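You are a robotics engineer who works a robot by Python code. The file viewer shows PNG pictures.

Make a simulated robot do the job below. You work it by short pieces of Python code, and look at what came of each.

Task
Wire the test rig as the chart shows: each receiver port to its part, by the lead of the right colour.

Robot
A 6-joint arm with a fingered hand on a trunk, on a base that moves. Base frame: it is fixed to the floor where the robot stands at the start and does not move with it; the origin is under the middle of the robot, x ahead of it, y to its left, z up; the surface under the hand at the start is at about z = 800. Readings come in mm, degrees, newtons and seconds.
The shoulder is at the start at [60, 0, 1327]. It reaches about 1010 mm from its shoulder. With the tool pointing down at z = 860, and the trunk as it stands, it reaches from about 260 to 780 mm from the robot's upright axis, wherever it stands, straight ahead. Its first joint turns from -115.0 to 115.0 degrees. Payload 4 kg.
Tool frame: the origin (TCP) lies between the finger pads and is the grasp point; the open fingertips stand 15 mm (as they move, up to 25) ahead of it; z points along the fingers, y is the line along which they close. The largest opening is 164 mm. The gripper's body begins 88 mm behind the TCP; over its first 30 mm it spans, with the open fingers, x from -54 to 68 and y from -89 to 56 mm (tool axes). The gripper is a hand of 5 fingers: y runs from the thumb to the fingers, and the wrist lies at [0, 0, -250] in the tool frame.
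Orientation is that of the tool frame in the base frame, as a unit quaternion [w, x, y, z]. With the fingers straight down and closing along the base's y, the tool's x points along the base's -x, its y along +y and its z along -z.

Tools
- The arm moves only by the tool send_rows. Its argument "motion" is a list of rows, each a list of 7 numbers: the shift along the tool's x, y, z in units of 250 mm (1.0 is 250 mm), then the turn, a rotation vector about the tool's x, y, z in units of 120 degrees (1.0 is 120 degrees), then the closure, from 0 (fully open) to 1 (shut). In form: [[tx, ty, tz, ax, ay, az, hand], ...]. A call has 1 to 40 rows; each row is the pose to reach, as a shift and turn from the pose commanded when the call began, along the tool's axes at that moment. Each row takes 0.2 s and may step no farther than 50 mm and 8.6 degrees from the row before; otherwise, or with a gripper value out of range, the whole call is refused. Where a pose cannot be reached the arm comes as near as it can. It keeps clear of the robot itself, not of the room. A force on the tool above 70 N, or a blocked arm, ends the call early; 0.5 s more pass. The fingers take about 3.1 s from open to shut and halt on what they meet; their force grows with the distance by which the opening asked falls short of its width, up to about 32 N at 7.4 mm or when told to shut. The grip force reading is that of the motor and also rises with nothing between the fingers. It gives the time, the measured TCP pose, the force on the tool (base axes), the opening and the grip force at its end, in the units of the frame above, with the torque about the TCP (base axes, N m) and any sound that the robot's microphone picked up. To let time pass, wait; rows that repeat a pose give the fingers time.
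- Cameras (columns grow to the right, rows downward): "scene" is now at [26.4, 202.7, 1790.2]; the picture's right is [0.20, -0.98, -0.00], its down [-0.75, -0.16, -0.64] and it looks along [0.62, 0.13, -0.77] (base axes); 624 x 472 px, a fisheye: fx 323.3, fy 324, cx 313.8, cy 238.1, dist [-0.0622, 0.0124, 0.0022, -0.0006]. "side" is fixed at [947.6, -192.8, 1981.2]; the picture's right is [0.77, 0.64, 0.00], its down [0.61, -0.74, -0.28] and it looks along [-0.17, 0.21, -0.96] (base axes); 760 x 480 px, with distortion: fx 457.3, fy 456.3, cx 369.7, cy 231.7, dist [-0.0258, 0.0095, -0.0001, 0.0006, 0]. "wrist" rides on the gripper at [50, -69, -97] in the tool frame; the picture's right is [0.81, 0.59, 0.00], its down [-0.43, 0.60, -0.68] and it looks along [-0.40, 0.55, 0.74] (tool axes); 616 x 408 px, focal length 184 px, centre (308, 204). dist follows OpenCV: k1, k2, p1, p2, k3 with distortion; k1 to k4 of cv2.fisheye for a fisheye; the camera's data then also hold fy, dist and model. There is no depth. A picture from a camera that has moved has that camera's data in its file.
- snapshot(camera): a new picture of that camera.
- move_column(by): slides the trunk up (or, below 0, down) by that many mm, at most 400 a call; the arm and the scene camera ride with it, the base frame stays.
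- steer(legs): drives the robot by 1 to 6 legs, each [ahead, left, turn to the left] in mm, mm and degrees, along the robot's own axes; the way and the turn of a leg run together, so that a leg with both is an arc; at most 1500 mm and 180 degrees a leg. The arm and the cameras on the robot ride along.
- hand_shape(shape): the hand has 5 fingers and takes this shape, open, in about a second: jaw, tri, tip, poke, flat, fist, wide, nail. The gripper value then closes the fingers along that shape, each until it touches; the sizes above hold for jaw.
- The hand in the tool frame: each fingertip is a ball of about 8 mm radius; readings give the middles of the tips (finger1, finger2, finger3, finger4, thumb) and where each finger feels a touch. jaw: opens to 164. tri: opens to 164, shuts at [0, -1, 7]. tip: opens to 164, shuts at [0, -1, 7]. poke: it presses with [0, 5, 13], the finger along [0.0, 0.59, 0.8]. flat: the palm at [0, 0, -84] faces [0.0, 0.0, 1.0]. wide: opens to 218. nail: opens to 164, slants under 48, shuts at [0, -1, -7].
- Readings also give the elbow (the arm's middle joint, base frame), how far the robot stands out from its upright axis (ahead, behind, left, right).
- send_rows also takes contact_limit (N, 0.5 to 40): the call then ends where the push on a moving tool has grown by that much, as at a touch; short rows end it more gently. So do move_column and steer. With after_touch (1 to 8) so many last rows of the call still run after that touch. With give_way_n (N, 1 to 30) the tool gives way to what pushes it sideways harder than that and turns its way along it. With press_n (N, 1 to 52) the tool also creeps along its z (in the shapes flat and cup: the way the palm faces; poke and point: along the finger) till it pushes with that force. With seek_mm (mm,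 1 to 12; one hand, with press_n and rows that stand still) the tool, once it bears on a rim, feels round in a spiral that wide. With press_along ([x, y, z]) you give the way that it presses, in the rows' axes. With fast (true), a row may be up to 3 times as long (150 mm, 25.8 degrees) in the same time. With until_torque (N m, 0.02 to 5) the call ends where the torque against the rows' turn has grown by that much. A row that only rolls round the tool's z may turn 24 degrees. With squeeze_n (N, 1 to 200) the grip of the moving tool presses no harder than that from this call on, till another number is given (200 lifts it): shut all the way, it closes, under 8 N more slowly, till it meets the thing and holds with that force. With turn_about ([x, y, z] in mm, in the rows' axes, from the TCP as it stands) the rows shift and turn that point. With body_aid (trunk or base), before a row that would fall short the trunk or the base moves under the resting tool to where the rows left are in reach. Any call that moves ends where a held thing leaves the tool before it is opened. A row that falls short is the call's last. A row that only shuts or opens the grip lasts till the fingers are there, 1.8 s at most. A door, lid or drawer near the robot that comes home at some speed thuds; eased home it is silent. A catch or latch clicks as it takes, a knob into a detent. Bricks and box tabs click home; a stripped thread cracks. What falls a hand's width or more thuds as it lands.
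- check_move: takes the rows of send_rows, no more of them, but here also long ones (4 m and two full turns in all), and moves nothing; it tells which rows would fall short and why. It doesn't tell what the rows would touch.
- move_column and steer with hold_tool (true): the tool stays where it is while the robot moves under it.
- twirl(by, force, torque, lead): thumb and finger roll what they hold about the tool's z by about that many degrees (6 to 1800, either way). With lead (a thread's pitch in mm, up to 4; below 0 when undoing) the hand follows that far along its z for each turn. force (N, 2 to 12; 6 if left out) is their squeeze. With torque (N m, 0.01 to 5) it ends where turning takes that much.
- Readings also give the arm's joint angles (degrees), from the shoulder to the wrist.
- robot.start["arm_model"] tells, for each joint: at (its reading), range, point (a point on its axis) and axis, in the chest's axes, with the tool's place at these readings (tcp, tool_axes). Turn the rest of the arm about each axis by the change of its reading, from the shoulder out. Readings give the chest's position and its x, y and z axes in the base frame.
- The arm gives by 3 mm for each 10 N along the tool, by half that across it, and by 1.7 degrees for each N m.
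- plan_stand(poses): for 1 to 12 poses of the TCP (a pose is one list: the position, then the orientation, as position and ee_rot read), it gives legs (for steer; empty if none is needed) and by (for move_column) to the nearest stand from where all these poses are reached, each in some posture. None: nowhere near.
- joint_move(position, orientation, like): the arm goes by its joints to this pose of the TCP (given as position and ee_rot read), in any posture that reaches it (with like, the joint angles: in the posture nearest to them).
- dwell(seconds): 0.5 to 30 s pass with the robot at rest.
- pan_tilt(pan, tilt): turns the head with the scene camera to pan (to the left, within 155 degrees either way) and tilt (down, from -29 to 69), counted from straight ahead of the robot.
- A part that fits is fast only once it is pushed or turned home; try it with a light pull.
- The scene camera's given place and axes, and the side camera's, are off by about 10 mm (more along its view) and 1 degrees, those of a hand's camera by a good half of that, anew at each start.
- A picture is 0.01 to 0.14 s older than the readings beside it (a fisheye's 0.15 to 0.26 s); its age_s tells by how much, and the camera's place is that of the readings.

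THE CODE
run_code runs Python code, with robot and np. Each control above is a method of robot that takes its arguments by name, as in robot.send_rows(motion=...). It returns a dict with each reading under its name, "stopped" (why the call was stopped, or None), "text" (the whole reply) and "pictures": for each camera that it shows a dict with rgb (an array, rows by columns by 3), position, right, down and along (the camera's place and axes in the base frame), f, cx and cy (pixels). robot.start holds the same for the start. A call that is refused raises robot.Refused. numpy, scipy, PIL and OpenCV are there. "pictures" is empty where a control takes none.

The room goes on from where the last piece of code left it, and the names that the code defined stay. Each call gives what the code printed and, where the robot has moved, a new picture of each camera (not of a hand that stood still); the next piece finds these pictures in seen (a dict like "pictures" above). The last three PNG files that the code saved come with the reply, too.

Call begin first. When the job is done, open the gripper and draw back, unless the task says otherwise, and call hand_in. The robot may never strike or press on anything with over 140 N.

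Request:
begin()

```text
The code runs in /workdir/runs/start0.
t: 0.0
position: [423.9, -264.1, 1075.6]
ee_rot: [-0.001, 0.0, 1.0, 0.0]
wrist_force: [-0.3, -0.3, 0.5]
torque: [-0.02, 0.01, 0.01]
finger_gap: 163.9
finger_force: 0.1
shape: jaw
fingertips: [[85.4, -28.3, 7.5], [53.0, 73.0, 7.2], [-53.5, 73.2, 6.5], [-85.3, -28.0, 7.0], [0.4, -89.4, 7.0]]
joint angles: [36.1, 24.3, 0.0, 120.0, 0.0, 35.7, -126.1]
elbow: [208.9, -105.5, 1633.3]
trunk travel left (down, up): [-855.0, 135.0]
robot x, y, heading: [-1.3, -0.3, 0.0]
stands out: [520.0, 308.0, 308.0, 363.0]
chest position: [1.1, -0.3, 1327.3]
chest axes: [[1.0, 0.0, -0.001], [0.0, 1.0, 0.0001], [0.001, -0.0001, 1.0]]
head pan, tilt: [11.7, 50.3]
at 0 s; pictures: scene, wrist, side
```

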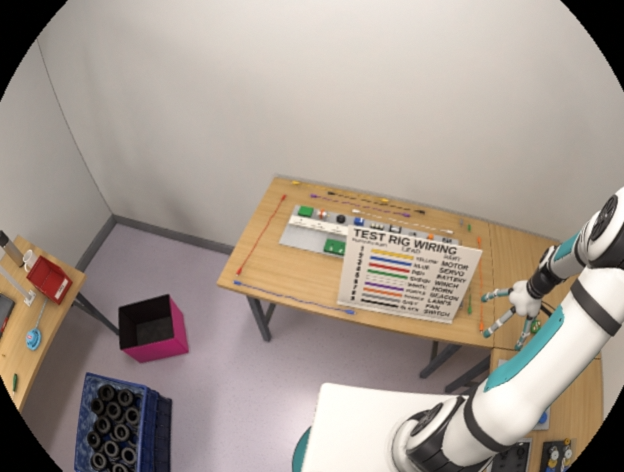

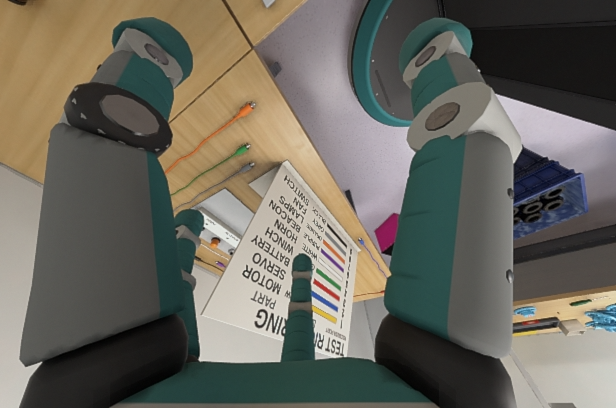

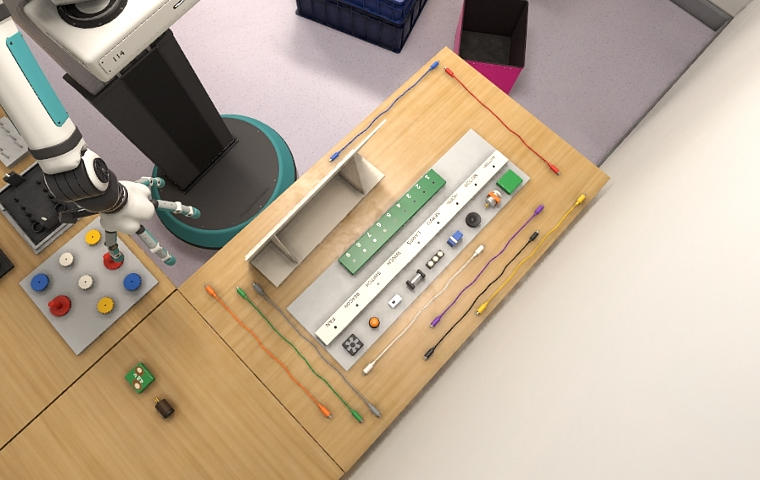

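```python
from PIL import Image
import cv2, os
print(os.getcwd())
print(robot.start.keys())
print(robot.start['arm_model'])
for k,v in robot.start['pictures'].items():
    print(k,{a:b for a,b in v.items() if a!='rgb'})
def crop(img,x0,y0,x1,y1,s,name):
    im=Image.fromarray(img).crop((x0,y0,x1,y1)).resize((int((x1-x0)*s),int((y1-y0)*s)),Image.LANCZOS)
    im.save(name)
P=robot.start['pictures']
crop(P['scene']['rgb'],210,160,510,350,4,'a.png')
crop(P['side']['rgb'],190,30,620,440,3,'b.png')
```

```text
/workdir/runs/start0
dict_keys(['stopped', 'text', 't', 'position', 'ee_rot', 'wrist_force', 'torque', 'finger_gap', 'finger_force', 'shape', 'fingertips', 'joint angles', 'elbow', 'trunk travel left (down, up)', 'robot x, y, heading', 'stands out', 'chest position', 'chest axes', 'head pan, tilt', 'pictures', 'arm_model'])
{'at': [36.1, 24.34, 0.0, 119.99, -0.01, 35.67, -126.09], 'range': [[-112.0, 112.0], [-18.0, 155.0], [0.0, 0.0], [2.0, 147.0], [-164.0, 164.0], [-81.0, 81.0], [-172.0, 172.0]], 'point': [[58.7, 0.2, -99.6], [58.6, 0.2, 0.4], [93.8, -25.5, 96.9], [204.5, -106.4, 305.9], [291.1, -169.5, 223.6], [420.8, -263.9, 0.4], [420.9, -264.0, -69.6]], 'axis': [[0.001, -0.0001, -1.0], [0.5892, 0.808, 0.0005], [0.0, 0.0, 0.0], [0.5892, 0.808, 0.0005], [0.4719, -0.3437, -0.8119], [0.5891, 0.808, 0.0004], [0.001, -0.0002, -1.0]], 'slides': [False, False, False, False, False, False, False], 'tcp': [421.1, -264.0, -249.6], 'tool_axes': [[-1.0, 0.0, -0.001], [0.0, 1.0, -0.0002], [0.001, -0.0002, -1.0]]}
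scene {'position': array([  26.4,  202.7, 1790.2]), 'right': array([ 2.025e-01, -9.793e-01, -3.000e-04]), 'down': array([-0.7544, -0.1558, -0.6377]), 'along': array([ 0.6244,  0.1294, -0.7703]), 'f': 323.3, 'cx': 313.8, 'cy': 238.1, 'fy': 324.0, 'dist': array([-0.0622,  0.0124,  0.0022, -0.0006]), 'model': 'fisheye', 'age_s': 0.182}
wrist {'position': array([ 372.3, -334.4, 1174.1]), 'right': array([-0.8094,  0.5872,  0.0018]), 'down': array([0.4336, 0.5955, 0.6762]), 'along': array([ 0.396 ,  0.5481, -0.7367]), 'f': 183.9, 'cx': 308.0, 'cy': 204.0, 'age_s': 0.024}
side {'position': array([ 947.6, -192.8, 1981.2]), 'right': array([0.772 , 0.6357, 0.    ]), 'down': array([ 0.6111, -0.7422, -0.2751]), 'along': array([-0.1749,  0.2124, -0.9614]), 'f': 457.3, 'cx': 369.7, 'cy': 231.7, 'fy': 456.3, 'dist': array([-0.0258,  0.0095, -0.0001,  0.0006,  0.    ]), 'model': 'radial', 'age_s': 0.073}
at 0 s; pictures: a.png, b.png
```

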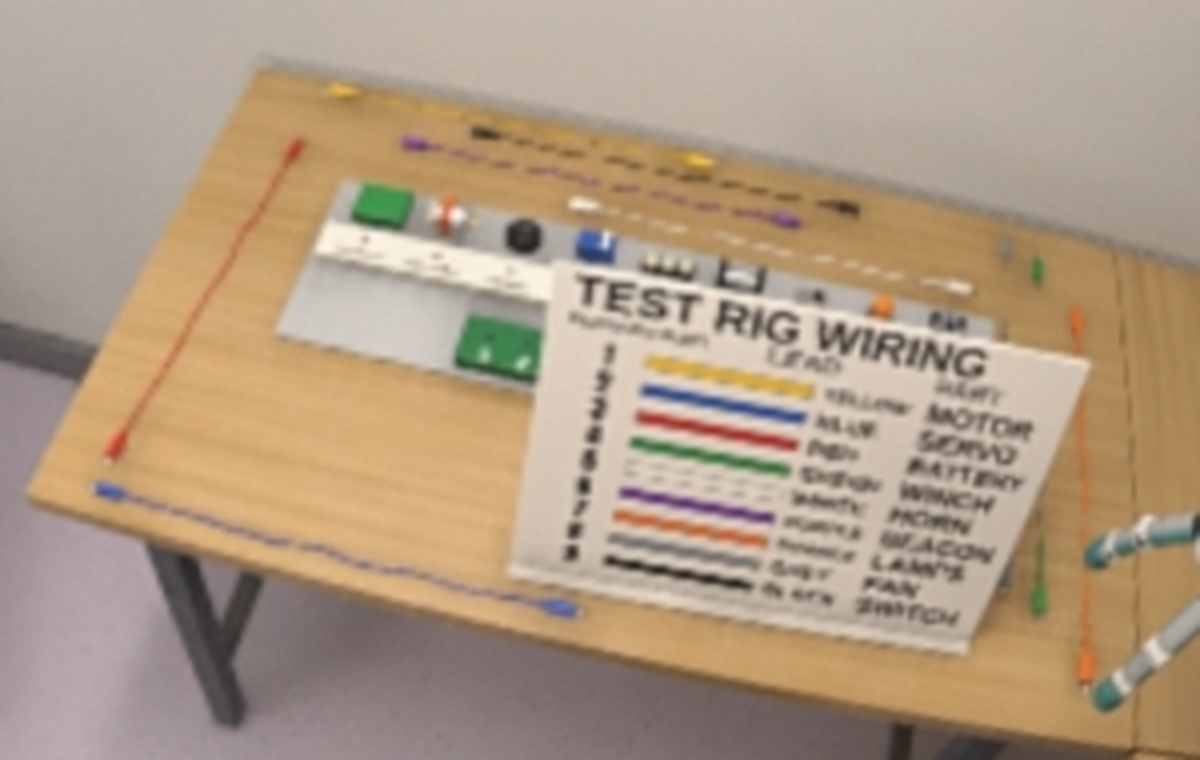

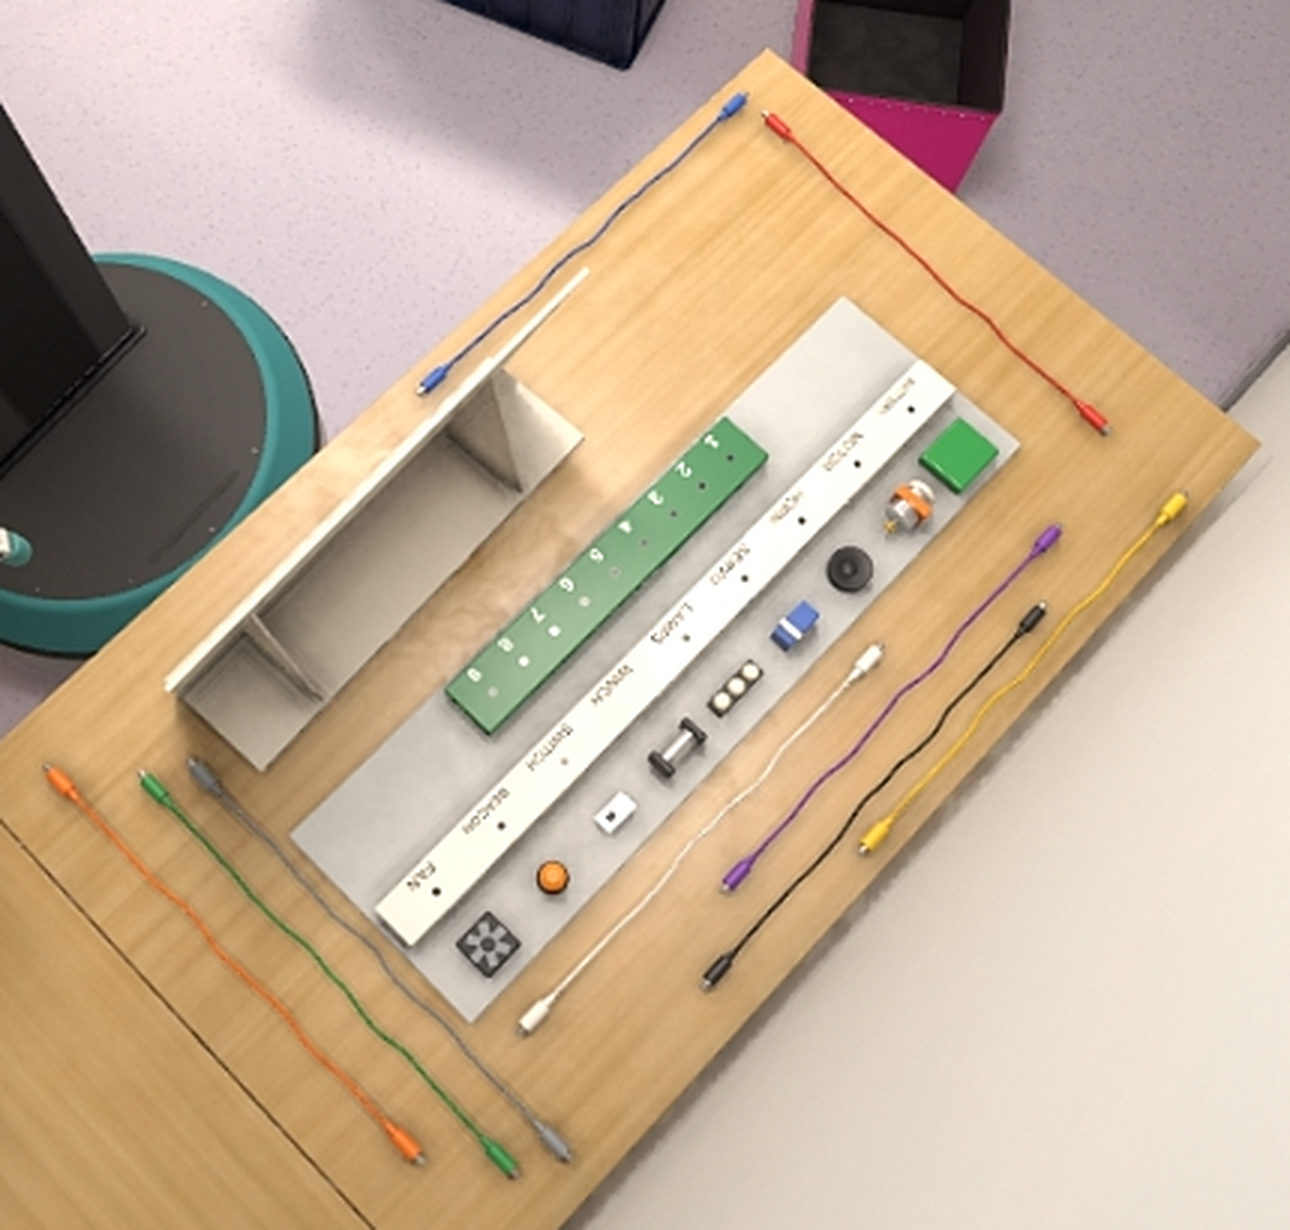

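```python
from scipy.spatial.transform import Rotation as Rot
np.set_printoptions(precision=1,suppress=True,linewidth=160)
def camK(c):
    return np.array([[c['f'],0,c['cx']],[0,c.get('fy',c['f']),c['cy']],[0,0,1.]])
def camR(c):
    R=np.array([c['right'],c['down'],c['along']],float).T
    u,s,vt=np.linalg.svd(R); return u@vt
def ray(c,uv):
    uv=np.array(uv,float).reshape(-1,1,2)
    m=c.get('model')
    if m=='fisheye': n=cv2.fisheye.undistortPoints(uv,camK(c),np.array(c['dist'],float))
    elif m=='radial': n=cv2.undistortPoints(uv,camK(c),np.array(c['dist'],float))
    else: n=cv2.undistortPoints(uv,camK(c),np.zeros(5))
    n=n.reshape(-1,2); d=np.c_[n,np.ones(len(n))]@camR(c).T
    return d/np.linalg.norm(d,axis=1,keepdims=True)
def hit(c,uv,z):
    d=ray(c,uv); p=np.array(c['position'],float)
    r=p+d*((z-p[2])/d[:,2])[:,None]
    return r[0] if np.ndim(uv)==1 else r
def proj(c,X):
    X0=np.array(X,float); X=X0.reshape(-1,3)
    Xc=(X-np.array(c['position'],float))@camR(c)
    m=c.get('model')
    if m=='fisheye': uv,_=cv2.fisheye.projectPoints(Xc.reshape(-1,1,3),np.zeros(3),np.zeros(3),camK(c),np.array(c['dist'],float))
    else: uv,_=cv2.projectPoints(Xc.reshape(-1,1,3),np.zeros(3),np.zeros(3),camK(c),np.array(c['dist'],float) if m=='radial' else np.zeros(5))
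    uv=uv.reshape(-1,2)
    return uv[0] if X0.ndim==1 else uv
def tri(obs):
    A=np.zeros((3,3));b=np.zeros(3)
    for c,uv in obs:
        d=ray(c,uv)[0];M=np.eye(3)-np.outer(d,d);A+=M;b+=M@np.array(c['position'],float)
    X=np.linalg.solve(A,b)
    return X,[float(np.linalg.norm(proj(c,X)-np.array(uv))) for c,uv in obs]
S0=P['side'];C0=P['scene']
def sb(x,y): return (190+x/3-0.5+0.5/3,30+y/3-0.5+0.5/3)
def sa(x,y): return (210+x/4-0.5+0.5/4,160+y/4-0.5+0.5/4)
for n,a,b in [('tab NL',(767,48),(28,492)),('tab FL',(1260,442),(258,70)),('red near',(777,126),(117,444)),('red far',(1092,416),(294,152)),('blue L',(735,105),(110,490)),('blue R',(432,380),(560,607)),('chart TL',(587,270),(555,260)),('chart TR',(167,685),(1090,362)),('orange near',(62,782),(1087,665)),('orange far',(404,1143),(1077,322)),('batt hole',(911,409),(365,240)),('motor hole',(857,464),(438,256)),('plate NL',(843,297),(277,332)),('rx NL',(726,417),(455,360)),('yel L',(1173,508),(342,92))]:
    print(n,tri([(S0,sb(*a)),(C0,sa(*b))]),hit(S0,sb(*a),800))
def ortho(c,z,x0,x1,y0,y1,s=1.0):
    xs=np.arange(x1,x0,-1/s); ys=np.arange(y1,y0,-1/s)
    Y,X=np.meshgrid(ys,xs)
    uv=proj(c,np.c_[X.ravel(),Y.ravel(),np.full(X.size,z)]).astype(np.float32).reshape(X.shape+(2,))
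    return cv2.remap(c['rgb'],uv[...,0],uv[...,1],cv2.INTER_CUBIC)
def grid(im,x0,x1,y0,y1,s,step=100):
    im=im.copy()
    for x in range(int(np.ceil(x0/step)*step),int(x1),step):
        r=int((x1-x)*s); cv2.line(im,(0,r),(14,r),(255,0,0),1); cv2.putText(im,str(x),(16,r+4),0,0.45,(255,0,0),1)
        for y in range(int(np.ceil(y0/step)*step),int(y1),step):
            cc=int((y1-y)*s); cv2.drawMarker(im,(cc,r),(255,0,0),cv2.MARKER_CROSS,5,1)
    for y in range(int(np.ceil(y0/step)*step),int(y1),step):
        cc=int((y1-y)*s); cv2.line(im,(cc,0),(cc,14),(255,0,0),1); cv2.putText(im,str(y),(cc-12,28),0,0.45,(255,0,0),1)
    return im
Image.fromarray(grid(ortho(S0,800,300,1200,-450,700,1.2),300,1200,-450,700,1.2)).save('a.png')
```

```text
tab NL (array([538.3, 669.6, 810.9]), [1.4600854620360812, 1.1230547375148086]) [534.3 672.6 800. ]
tab FL (array([1151.1,  623.6,  805.2]), [2.9482683059960157, 1.5474315415710453]) [1149.8  618.3  800. ]
red near (array([603.3, 599.4, 817.7]), [2.0740278676368105, 1.5706741868919676]) [597.5 604.6 800. ]
red far (array([1014.8,  540.5,  811.4]), [2.6034388749602897, 1.5269783254610354]) [1013.6  539.8  800. ]
blue L (array([556.1, 591.6, 816.1]), [1.4831085373872233, 1.1596257518744697]) [550.3 597.4 800. ]
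blue R (array([522.6, 176.3, 819.2]), [2.824275868301545, 2.3132724966157414]) [513.2 174.7 800. ]
chart TL (array([ 653.6,  225.5, 1097.9]), [2.927795075510085, 2.1693469671437002]) [552.8 357.8 800. ]
chart TR (array([ 636.5, -190.6, 1104.8]), [3.2278388844281984, 1.9114404789183792]) [ 524.5 -197.4  800. ]
orange near (array([ 527.9, -308.7,  829.1]), [2.921759546979352, 1.7804875275953007]) [ 513.7 -318.2  800. ]
orange far (array([ 938.5, -340.7,  826. ]), [3.2383995200292426, 1.6226191543610877]) [ 935.3 -351.1  800. ]
batt hole (array([882. , 427.5, 832.8]), [2.689340993657455, 1.7534349089105778]) [878.4 437.2 800. ]
motor hole (array([875.6, 351.5, 833.2]), [2.5396942529515716, 1.6763514599215572]) [871.8 360.  800. ]
plate NL (array([763.9, 489.4, 814.7]), [2.082394583249963, 1.4630380612621985]) [760.5 491.6 800. ]
rx NL (array([755.7, 313.1, 828.4]), [1.8184970901966142, 1.3060193611806865]) [749.7 320.4 800. ]
yel L (array([1122.4,  511.8,  812. ]), [3.074938856023571, 1.6843129723982404]) [1121.7  510.1  800. ]
at 0 s; pictures: a.png
```

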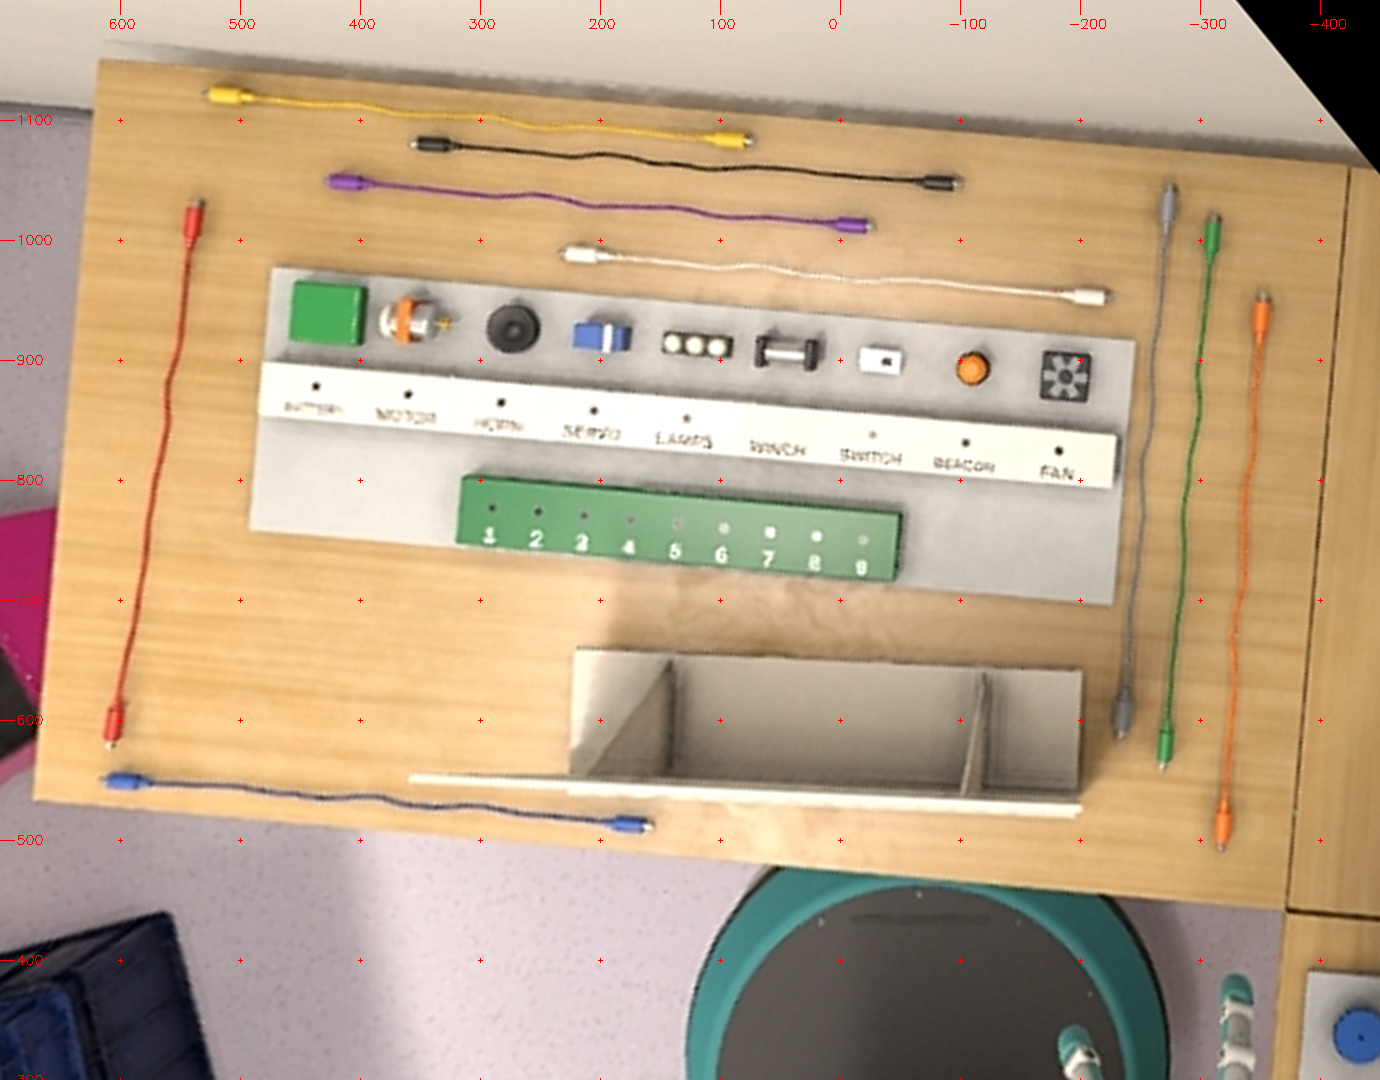

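```python
ims=[]
ROOM=[]
for pan,tilt in [(70,50),(-60,50),(140,50),(-140,50)]:
    r=robot.pan_tilt(pan=pan,tilt=tilt)
    s=robot.snapshot(camera='scene')
    ROOM.append(s['pictures']['scene']); ims.append(s['pictures']['scene']['rgb'])
Image.fromarray(np.vstack([np.hstack(ims[:2]),np.hstack(ims[2:])])).save('a.png')
r=robot.pan_tilt(pan=-15,tilt=50)
print(r['text'])
print(hit(S0,(600,165),0),hit(S0,(728,27),0),hit(C0,(112,222),0),hit(C0,(232,256),0))
```

```text
t: 14.2
position: [424.0, -264.5, 1075.8]
ee_rot: [-0.001, 0.0, 1.0, 0.0]
wrist_force: [-0.1, -0.1, -0.1]
torque: [0.02, -0.03, 0.02]
finger_gap: 163.9
finger_force: 0.1
shape: jaw
fingertips: [[85.4, -28.3, 7.5], [53.0, 73.0, 7.2], [-53.5, 73.2, 6.5], [-85.3, -28.0, 7.0], [0.4, -89.4, 7.0]]
joint angles: [36.1, 24.4, 0.0, 119.9, -0.1, 35.8, -126.1]
elbow: [207.1, -107.2, 1632.4]
trunk travel left (down, up): [-855.0, 135.0]
robot x, y, heading: [-1.3, -0.3, 0.0]
stands out: [520.0, 308.0, 308.0, 364.0]
chest position: [1.1, -0.3, 1327.3]
chest axes: [[1.0, 0.0, -0.001], [0.0, 1.0, 0.0002], [0.001, -0.0002, 1.0]]
head pan, tilt: [-15.1, 49.9]
[1219.1 1191.2    0. ] [1327.  2305.9    0. ] [1293.8 2322.5    0. ] [1200.6 1035.4    0. ]
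at 14 s; pictures: scene, wrist, side, a.png
```

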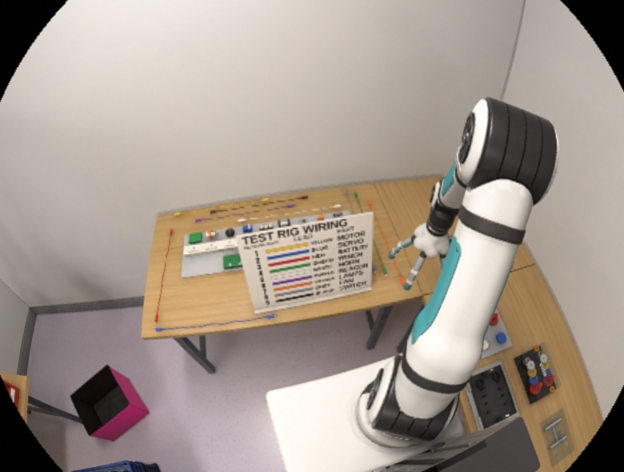

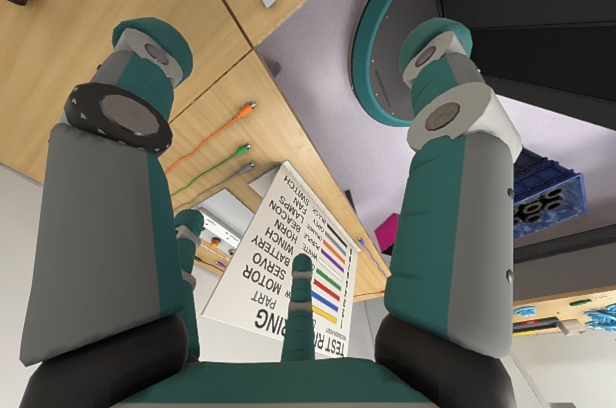

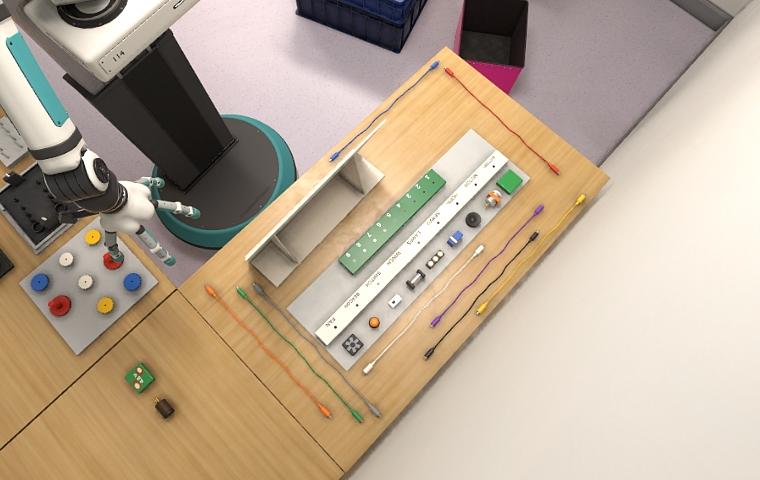

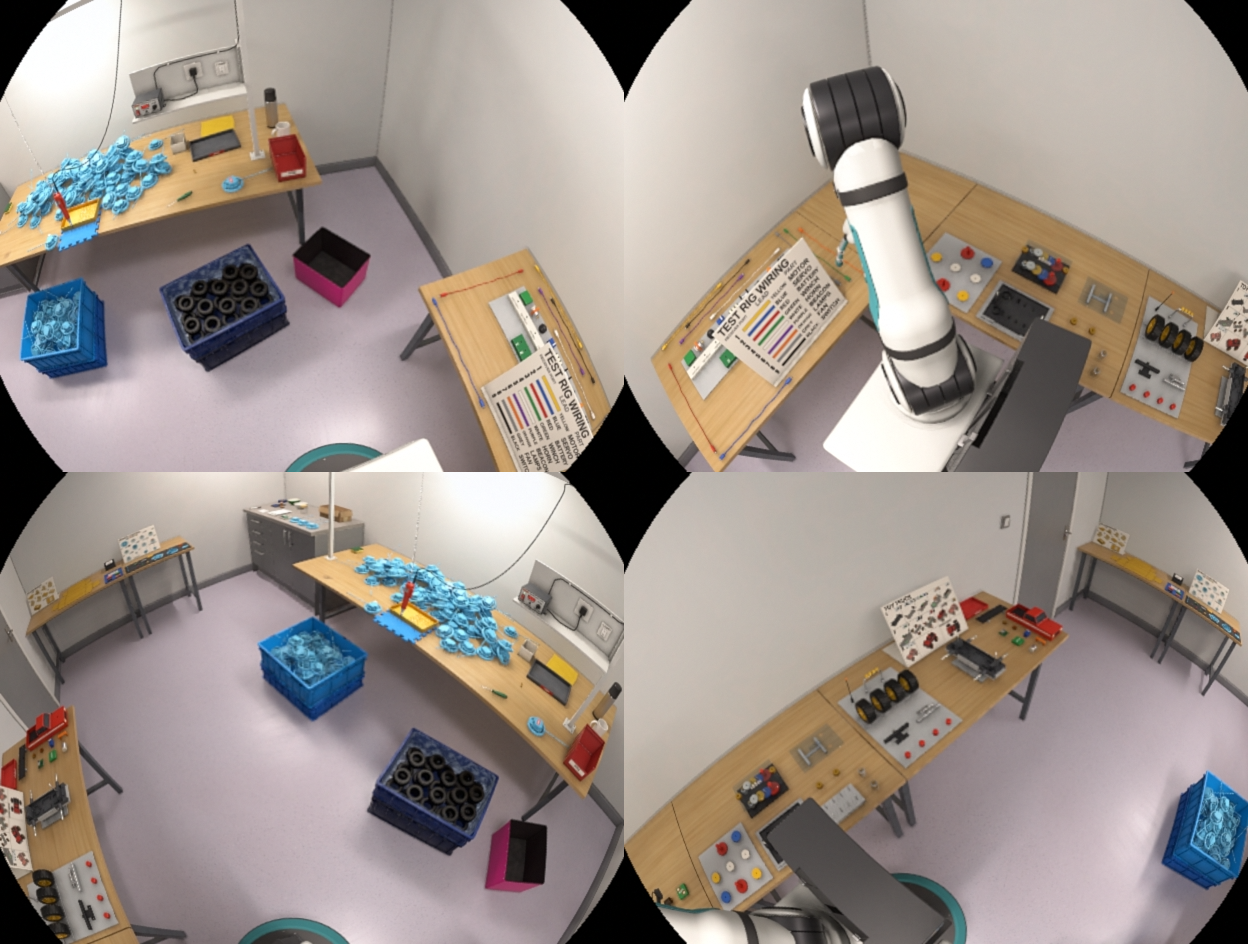

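```python
import time, json
def qR(q): return Rot.from_quat([q[1],q[2],q[3],q[0]]).as_matrix()
def Rq(R):
    q=Rot.from_matrix(R).as_quat(); return [float(q[3]),float(q[0]),float(q[1]),float(q[2])]
ST={'r':r,'g':0.0}
def upd(r):
    ST['r']=r; return r
def pose():
    r=ST['r']; return np.array(r['position'],float),qR(r['ee_rot'])
def brief(r=None):
    r=r or ST['r']
    print('t',r['t'],'p',r['position'],'F',r['wrist_force'],'T',r['torque'],'gap',r['finger_gap'],'ff',r['finger_force'],'q',r['joint angles'],'stop',r['stopped'])
    known=('t:','position','ee_rot','wrist_force','torque','finger_gap','finger_force','shape','fingertips','joint angles','elbow','trunk travel','robot x','stands out','chest','head pan')
    for l in r['text'].split('\n'):
        if l.strip() and not l.startswith(known): print('   >',l)
def grip(g,n=1,**k):
    ST['g']=g
    return upd(robot.send_rows(motion=[[0,0,0,0,0,0,g]]*n,**k))
def snap(c): return robot.snapshot(camera=c)['pictures'][c]
ims=[]
for sh in ['tip','tri','nail','jaw']:
    upd(robot.hand_shape(shape=sh))
    print(sh,'open',ST['r']['fingertips'])
    for g in [0.5,0.8,0.92]:
        grip(g,3); print(g,ST['r']['finger_gap'],ST['r']['fingertips'])
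    w=snap('wrist');s=snap('side');c=snap('scene')
    a=cv2.resize(s['rgb'][140:310,60:230],(408,408),interpolation=cv2.INTER_CUBIC)
    b=cv2.resize(c['rgb'][190:320,350:480],(408,408),interpolation=cv2.INTER_CUBIC)
    ims.append(np.hstack([w['rgb'],a,b]))
    grip(0,2)
Image.fromarray(np.vstack(ims[:2])).save('a.png');Image.fromarray(np.vstack(ims[2:])).save('b.png')
print(ST['r']['text'])
```

```text
tip open [[112.4, -35.9, -10.2], [53.0, 73.0, 7.2], [-53.5, 73.2, 6.5], [-112.2, -36.2, -9.9], [0.4, -89.4, 7.0]]
0.5 80.9 [[109.6, -35.3, -7.4], [28.5, 39.2, 7.5], [-28.7, 40.7, 7.1], [-109.0, -34.8, -7.9], [0.5, -49.2, 6.9]]
0.8 30.8 [[113.1, -36.3, -11.2], [13.8, 18.9, 6.8], [-14.1, 18.9, 6.7], [-112.7, -35.6, -11.1], [0.1, -24.8, 7.0]]
0.92 13.0 [[111.6, -35.7, -10.9], [9.0, 12.4, 6.9], [-9.0, 12.2, 6.9], [-113.3, -36.5, -10.6], [-0.2, -15.1, 7.2]]
tri open [[111.6, -35.7, -10.9], [53.4, 73.7, 7.0], [-53.7, 72.9, 7.0], [-113.3, -36.5, -10.6], [-0.3, -90.6, 6.9]]
0.5 81.6 [[113.5, -37.2, -10.7], [29.3, 38.7, 6.2], [-28.4, 40.1, 6.3], [-113.1, -37.3, -10.5], [-0.1, -48.1, 7.2]]
0.8 33.1 [[113.5, -37.2, -10.7], [14.9, 19.1, 6.7], [-14.8, 19.6, 6.7], [-113.1, -37.3, -10.5], [0.0, -23.4, 6.2]]
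0.92 11.8 [[110.4, -35.9, -9.4], [9.0, 11.3, 7.0], [-8.3, 11.3, 7.0], [-110.1, -36.6, -9.4], [-0.1, -13.5, 6.9]]
nail open [[111.1, -37.5, -9.2], [52.6, 72.7, 6.9], [-53.3, 72.7, 6.6], [-112.6, -36.9, -9.7], [0.1, -90.6, 7.4]]
0.5 82.1 [[111.6, -35.9, -9.4], [27.7, 39.0, 5.7], [-27.2, 39.3, 5.9], [-110.5, -35.8, -9.9], [0.1, -49.8, 7.0]]
0.8 32.5 [[111.4, -35.4, -10.0], [13.4, 19.5, -6.8], [-13.9, 18.2, -7.1], [-111.5, -36.4, -9.7], [0.1, -24.1, -7.6]]
0.92 13.1 [[113.4, -36.8, -11.1], [8.2, 11.8, -7.5], [-8.5, 12.2, -6.6], [-112.6, -36.7, -11.5], [-0.6, -14.2, -6.6]]
jaw open [[85.9, -27.8, 6.5], [53.1, 72.6, 7.3], [-53.3, 73.1, 6.4], [-85.5, -27.6, 6.8], [0.1, -90.0, 6.5]]
0.5 82.4 [[46.8, -14.9, 6.9], [28.9, 39.0, 5.2], [-30.0, 38.0, 6.3], [-45.9, -15.5, 5.9], [0.3, -49.5, 6.2]]
0.8 32.1 [[21.4, -7.3, 6.2], [12.5, 18.5, 5.9], [-13.3, 18.9, 5.8], [-22.5, -6.9, 6.9], [0.1, -23.9, 6.8]]
0.92 13.2 [[14.4, -4.6, 6.3], [9.2, 11.9, 6.2], [-8.0, 12.0, 6.7], [-13.4, -4.9, 5.9], [-0.6, -13.3, 6.4]]
t: 55.0
position: [422.3, -264.6, 1076.7]
ee_rot: [-0.001, 0.0, 1.0, 0.0]
wrist_force: [-0.8, -0.3, 0.8]
mean force: [-0.11, -0.01, 0.13]
torque: [0.02, 0.01, 0.0]
finger_gap: 163.9
finger_force: 0.1
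shape: jaw
fingertips: [[85.8, -27.6, 7.6], [52.8, 73.2, 5.4], [-53.1, 73.3, 5.5], [-85.6, -27.8, 5.9], [-0.7, -89.4, 7.4]]
joint angles: [36.1, 24.2, 0.0, 120.1, -0.1, 35.7, -126.1]
elbow: [205.7, -108.1, 1634.1]
joints allow a turn about the tool's z of: [300.0, -40.0]
trunk travel left (down, up): [-855.0, 135.0]
robot x, y, heading: [-1.3, -0.3, 0.0]
stands out: [519.0, 308.0, 308.0, 363.0]
chest position: [1.1, -0.3, 1327.3]
chest axes: [[1.0, 0.0, -0.001], [0.0, 1.0, 0.0002], [0.001, -0.0002, 1.0]]
head pan, tilt: [-15.1, 49.9]
at 55 s; pictures: scene, wrist, side, a.png, b.png
```

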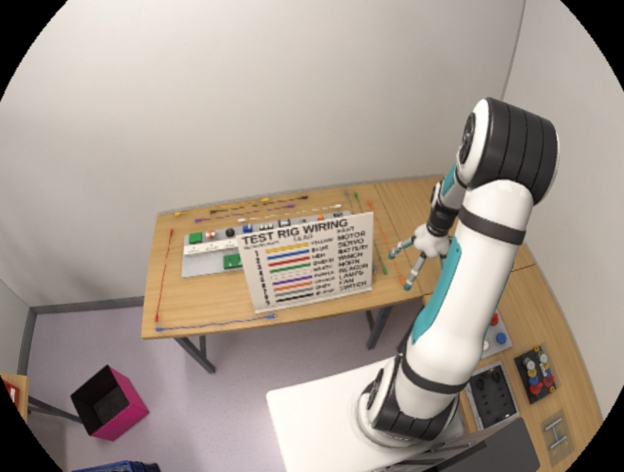

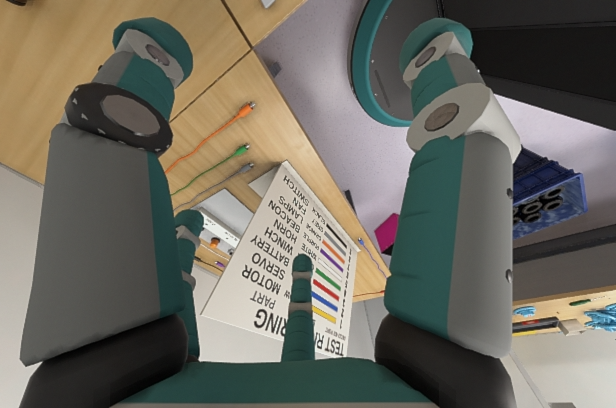

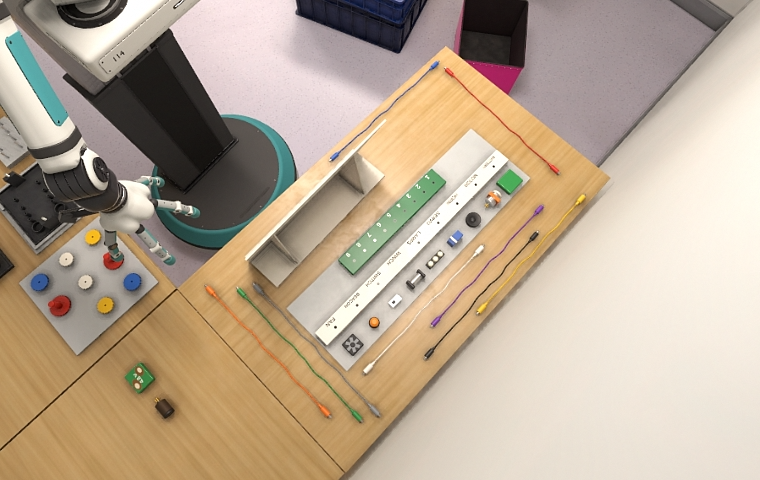

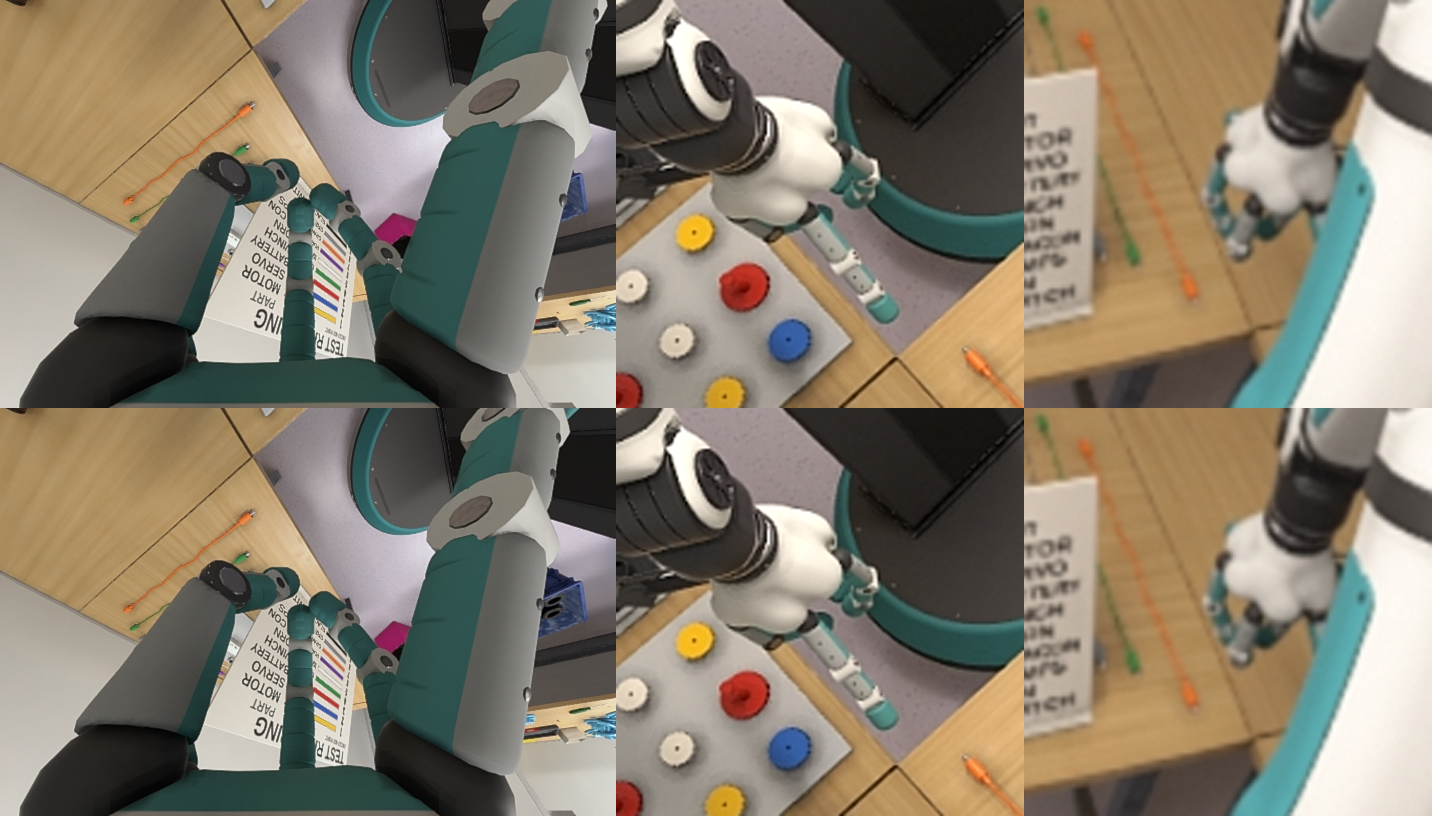

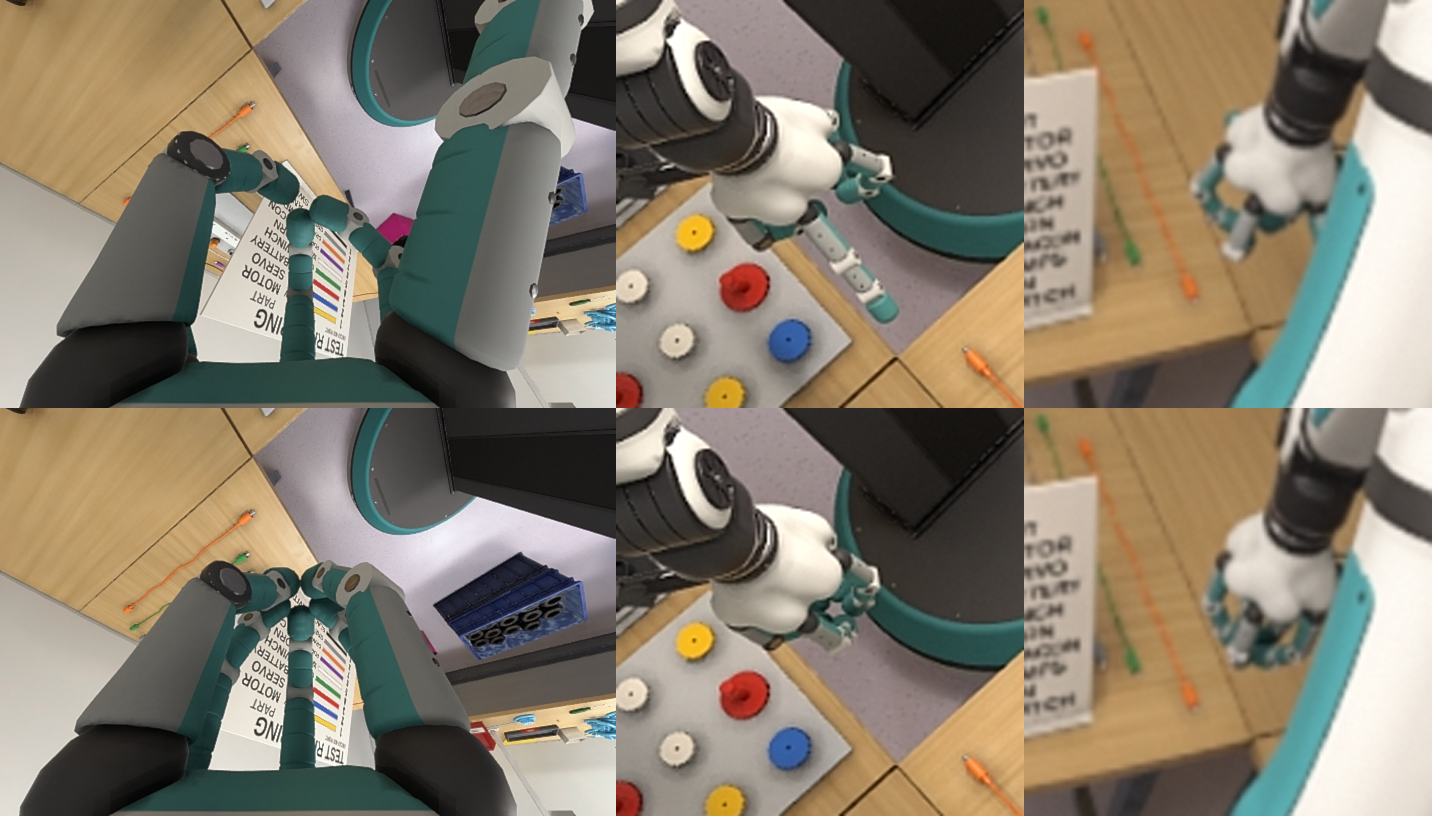

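```python
AM=robot.start['arm_model']
JI=[0,1,3,4,5,6]
A_at=np.array(AM['at']);A_pt=np.array(AM['point']);A_ax=np.array(AM['axis']);A_rg=np.array(AM['range'])
def rotm(ax,a):
    ax=np.array(ax,float);ax=ax/np.linalg.norm(ax);K=np.array([[0,-ax[2],ax[1]],[ax[2],0,-ax[0]],[-ax[1],ax[0],0]])
    a=np.radians(a);return np.eye(3)+np.sin(a)*K+(1-np.cos(a))*K@K
def chest(r=None):
    r=r or ST['r'];u,s,vt=np.linalg.svd(np.array(r['chest axes'],float).T);return np.array(r['chest position'],float),u@vt
def fk(q,ch=None):
    cp,cR=ch or chest()
    R=cR.copy();t=cp.copy();pts={};axs={}
    for j in JI:
        pts[j]=R@A_pt[j]+t;axs[j]=R@A_ax[j]
        Rj=rotm(A_ax[j],q[j]-A_at[j]);t=R@(A_pt[j]-Rj@A_pt[j])+t;R=R@Rj
    return R@np.array(AM['tcp'])+t,R@np.array(AM['tool_axes']).T,pts,axs
def ik(p,R,q0,ch=None,it=60):
    q=np.array(q0,float);ch=ch or chest()
    for i in range(it):
        pp,RR,pts,axs=fk(q,ch)
        e=np.r_[(p-pp)/300,Rot.from_matrix(R@RR.T).as_rotvec()]
        if np.linalg.norm(e)<3e-4:break
        J=np.array([np.r_[np.cross(axs[j],pp-pts[j])/300,axs[j]] for j in JI]).T
        dq=np.degrees(np.linalg.solve(J.T@J+1e-3*np.eye(6),J.T@e));m=np.abs(dq).max()
        if m>20:dq*=20/m
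        q[JI]+=dq;q=np.clip(q,A_rg[:,0],A_rg[:,1])
    return q,np.linalg.norm(e)
pp,RR,pts,axs=fk(ST['r']['joint angles']);print(pp,ST['r']['position'],pts[3],pts[5])
crop(seen['side']['rgb'],40,0,400,300,3.5,'a.png')
for n,uv,z in [('base front',(296,170),250),('base front',(296,170),150),('col foot1',(236,140),250),('col foot2',(185,192),250),('chest corner',(108,82),1200)]:
    print(n,z,hit(S0,uv,z))
print(hit(seen['scene'],(268,392),1230),hit(seen['scene'],(375,368),1230))
print(tri([(S0,(108,72)),(seen['scene'],(440,352))]))
```

```text
[ 421.3 -264.1 1077.8] [422.3, -264.6, 1076.7] [ 205.3 -106.3 1633.4] [ 421.4 -263.9 1327.8]
base front 250 [231.6 201.1 250. ]
base front 150 [190.2 223.9 150. ]
col foot1 250 [-55.  142.6 250. ]
col foot2 250 [ -52.7 -157.2  250. ]
chest corner 1200 [ 207.9 -111.4 1200. ]
[ 163.3  208.  1230. ] [ 156.8   12.9 1230. ]
(array([ 160.6, -114.7, 1189.1]), [13.766541160377919, 11.929296660119116])
at 55 s; pictures: a.png
```

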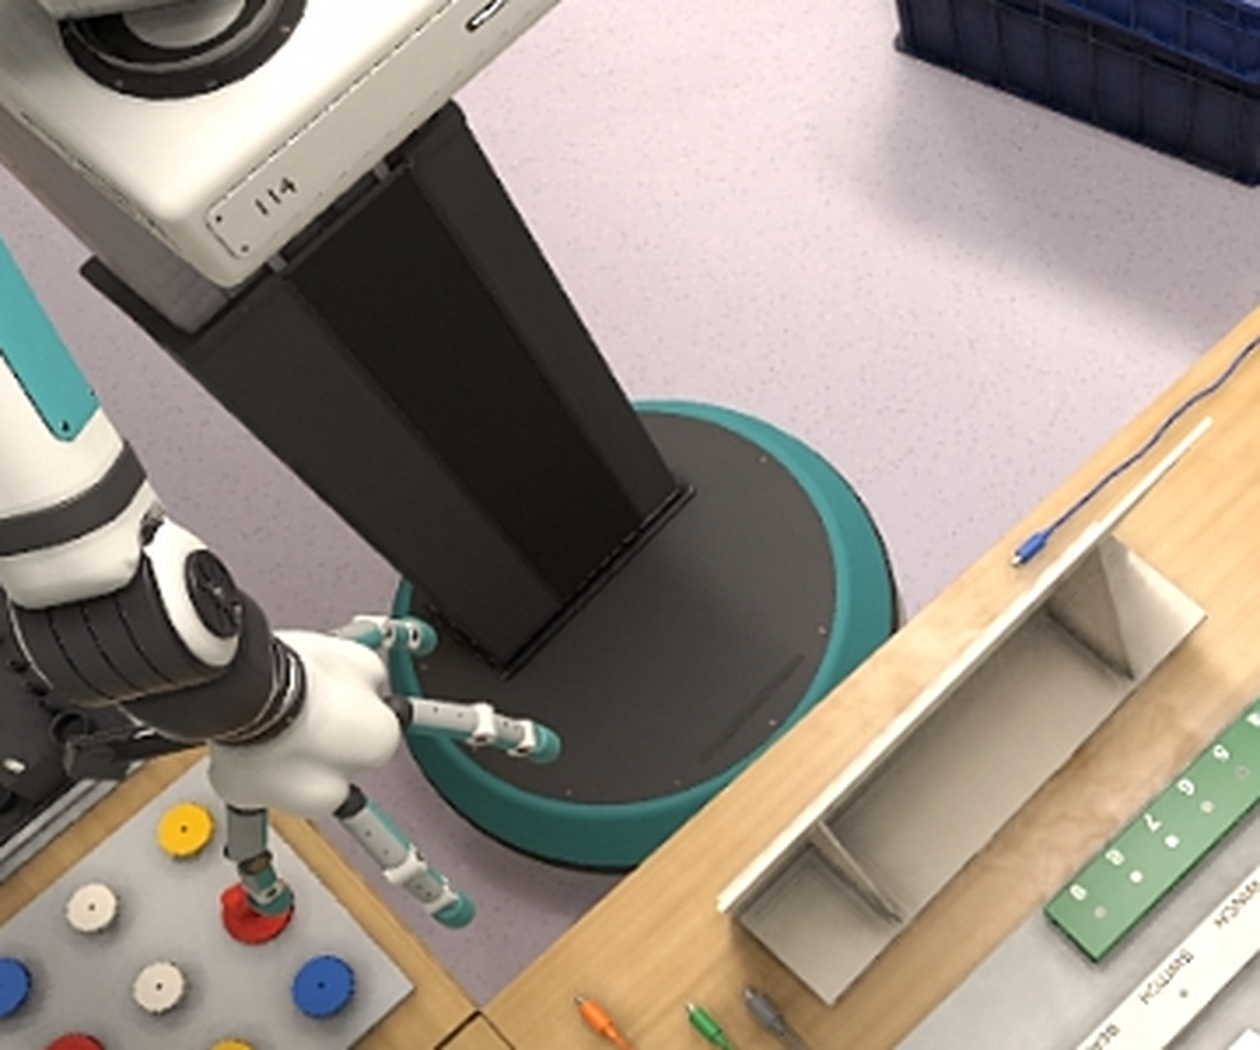

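```python
c=seen['scene']
print('legs',hit(c,(213,371),0),hit(c,(371,347),0), hit(ROOM[0],(404,357),0))
crop(c['rgb'],130,270,450,420,4,'a.png')
upd(robot.move_column(by=120));brief()
print(ST['r']['text'])
```

```text
legs [652.5 603.5   0. ] [ 578.9 -337.2    0. ] [672.  634.4   0. ]
t 57.0 p [423.8, -263.4, 1196.3] F [-0.5, -0.9, 0.1] T [0.02, 0.02, -0.03] gap 163.9 ff 0.0 q [36.1, 24.2, 0.0, 120.1, 0.0, 35.8, -126.1] stop None
t: 57.0
position: [423.8, -263.4, 1196.3]
ee_rot: [-0.001, 0.0, 1.0, 0.0]
wrist_force: [-0.5, -0.9, 0.1]
torque: [0.02, 0.02, -0.03]
finger_gap: 163.9
finger_force: 0.0
shape: jaw
fingertips: [[85.8, -27.6, 7.6], [52.8, 73.2, 5.4], [-52.3, 73.7, 7.6], [-85.6, -27.8, 5.9], [-0.7, -89.4, 7.4]]
joint angles: [36.1, 24.2, 0.0, 120.1, 0.0, 35.8, -126.1]
elbow: [204.3, -107.4, 1749.9]
trunk travel left (down, up): [-975.0, 15.0]
robot x, y, heading: [-1.3, -0.3, 0.0]
stands out: [520.0, 308.0, 308.0, 363.0]
chest position: [2.0, -1.2, 1444.7]
chest axes: [[1.0, 0.0, -0.0012], [0.0, 1.0, 0.0002], [0.0012, -0.0002, 1.0]]
head pan, tilt: [-15.1, 49.9]
at 57 s; pictures: scene, wrist, side, a.png
```

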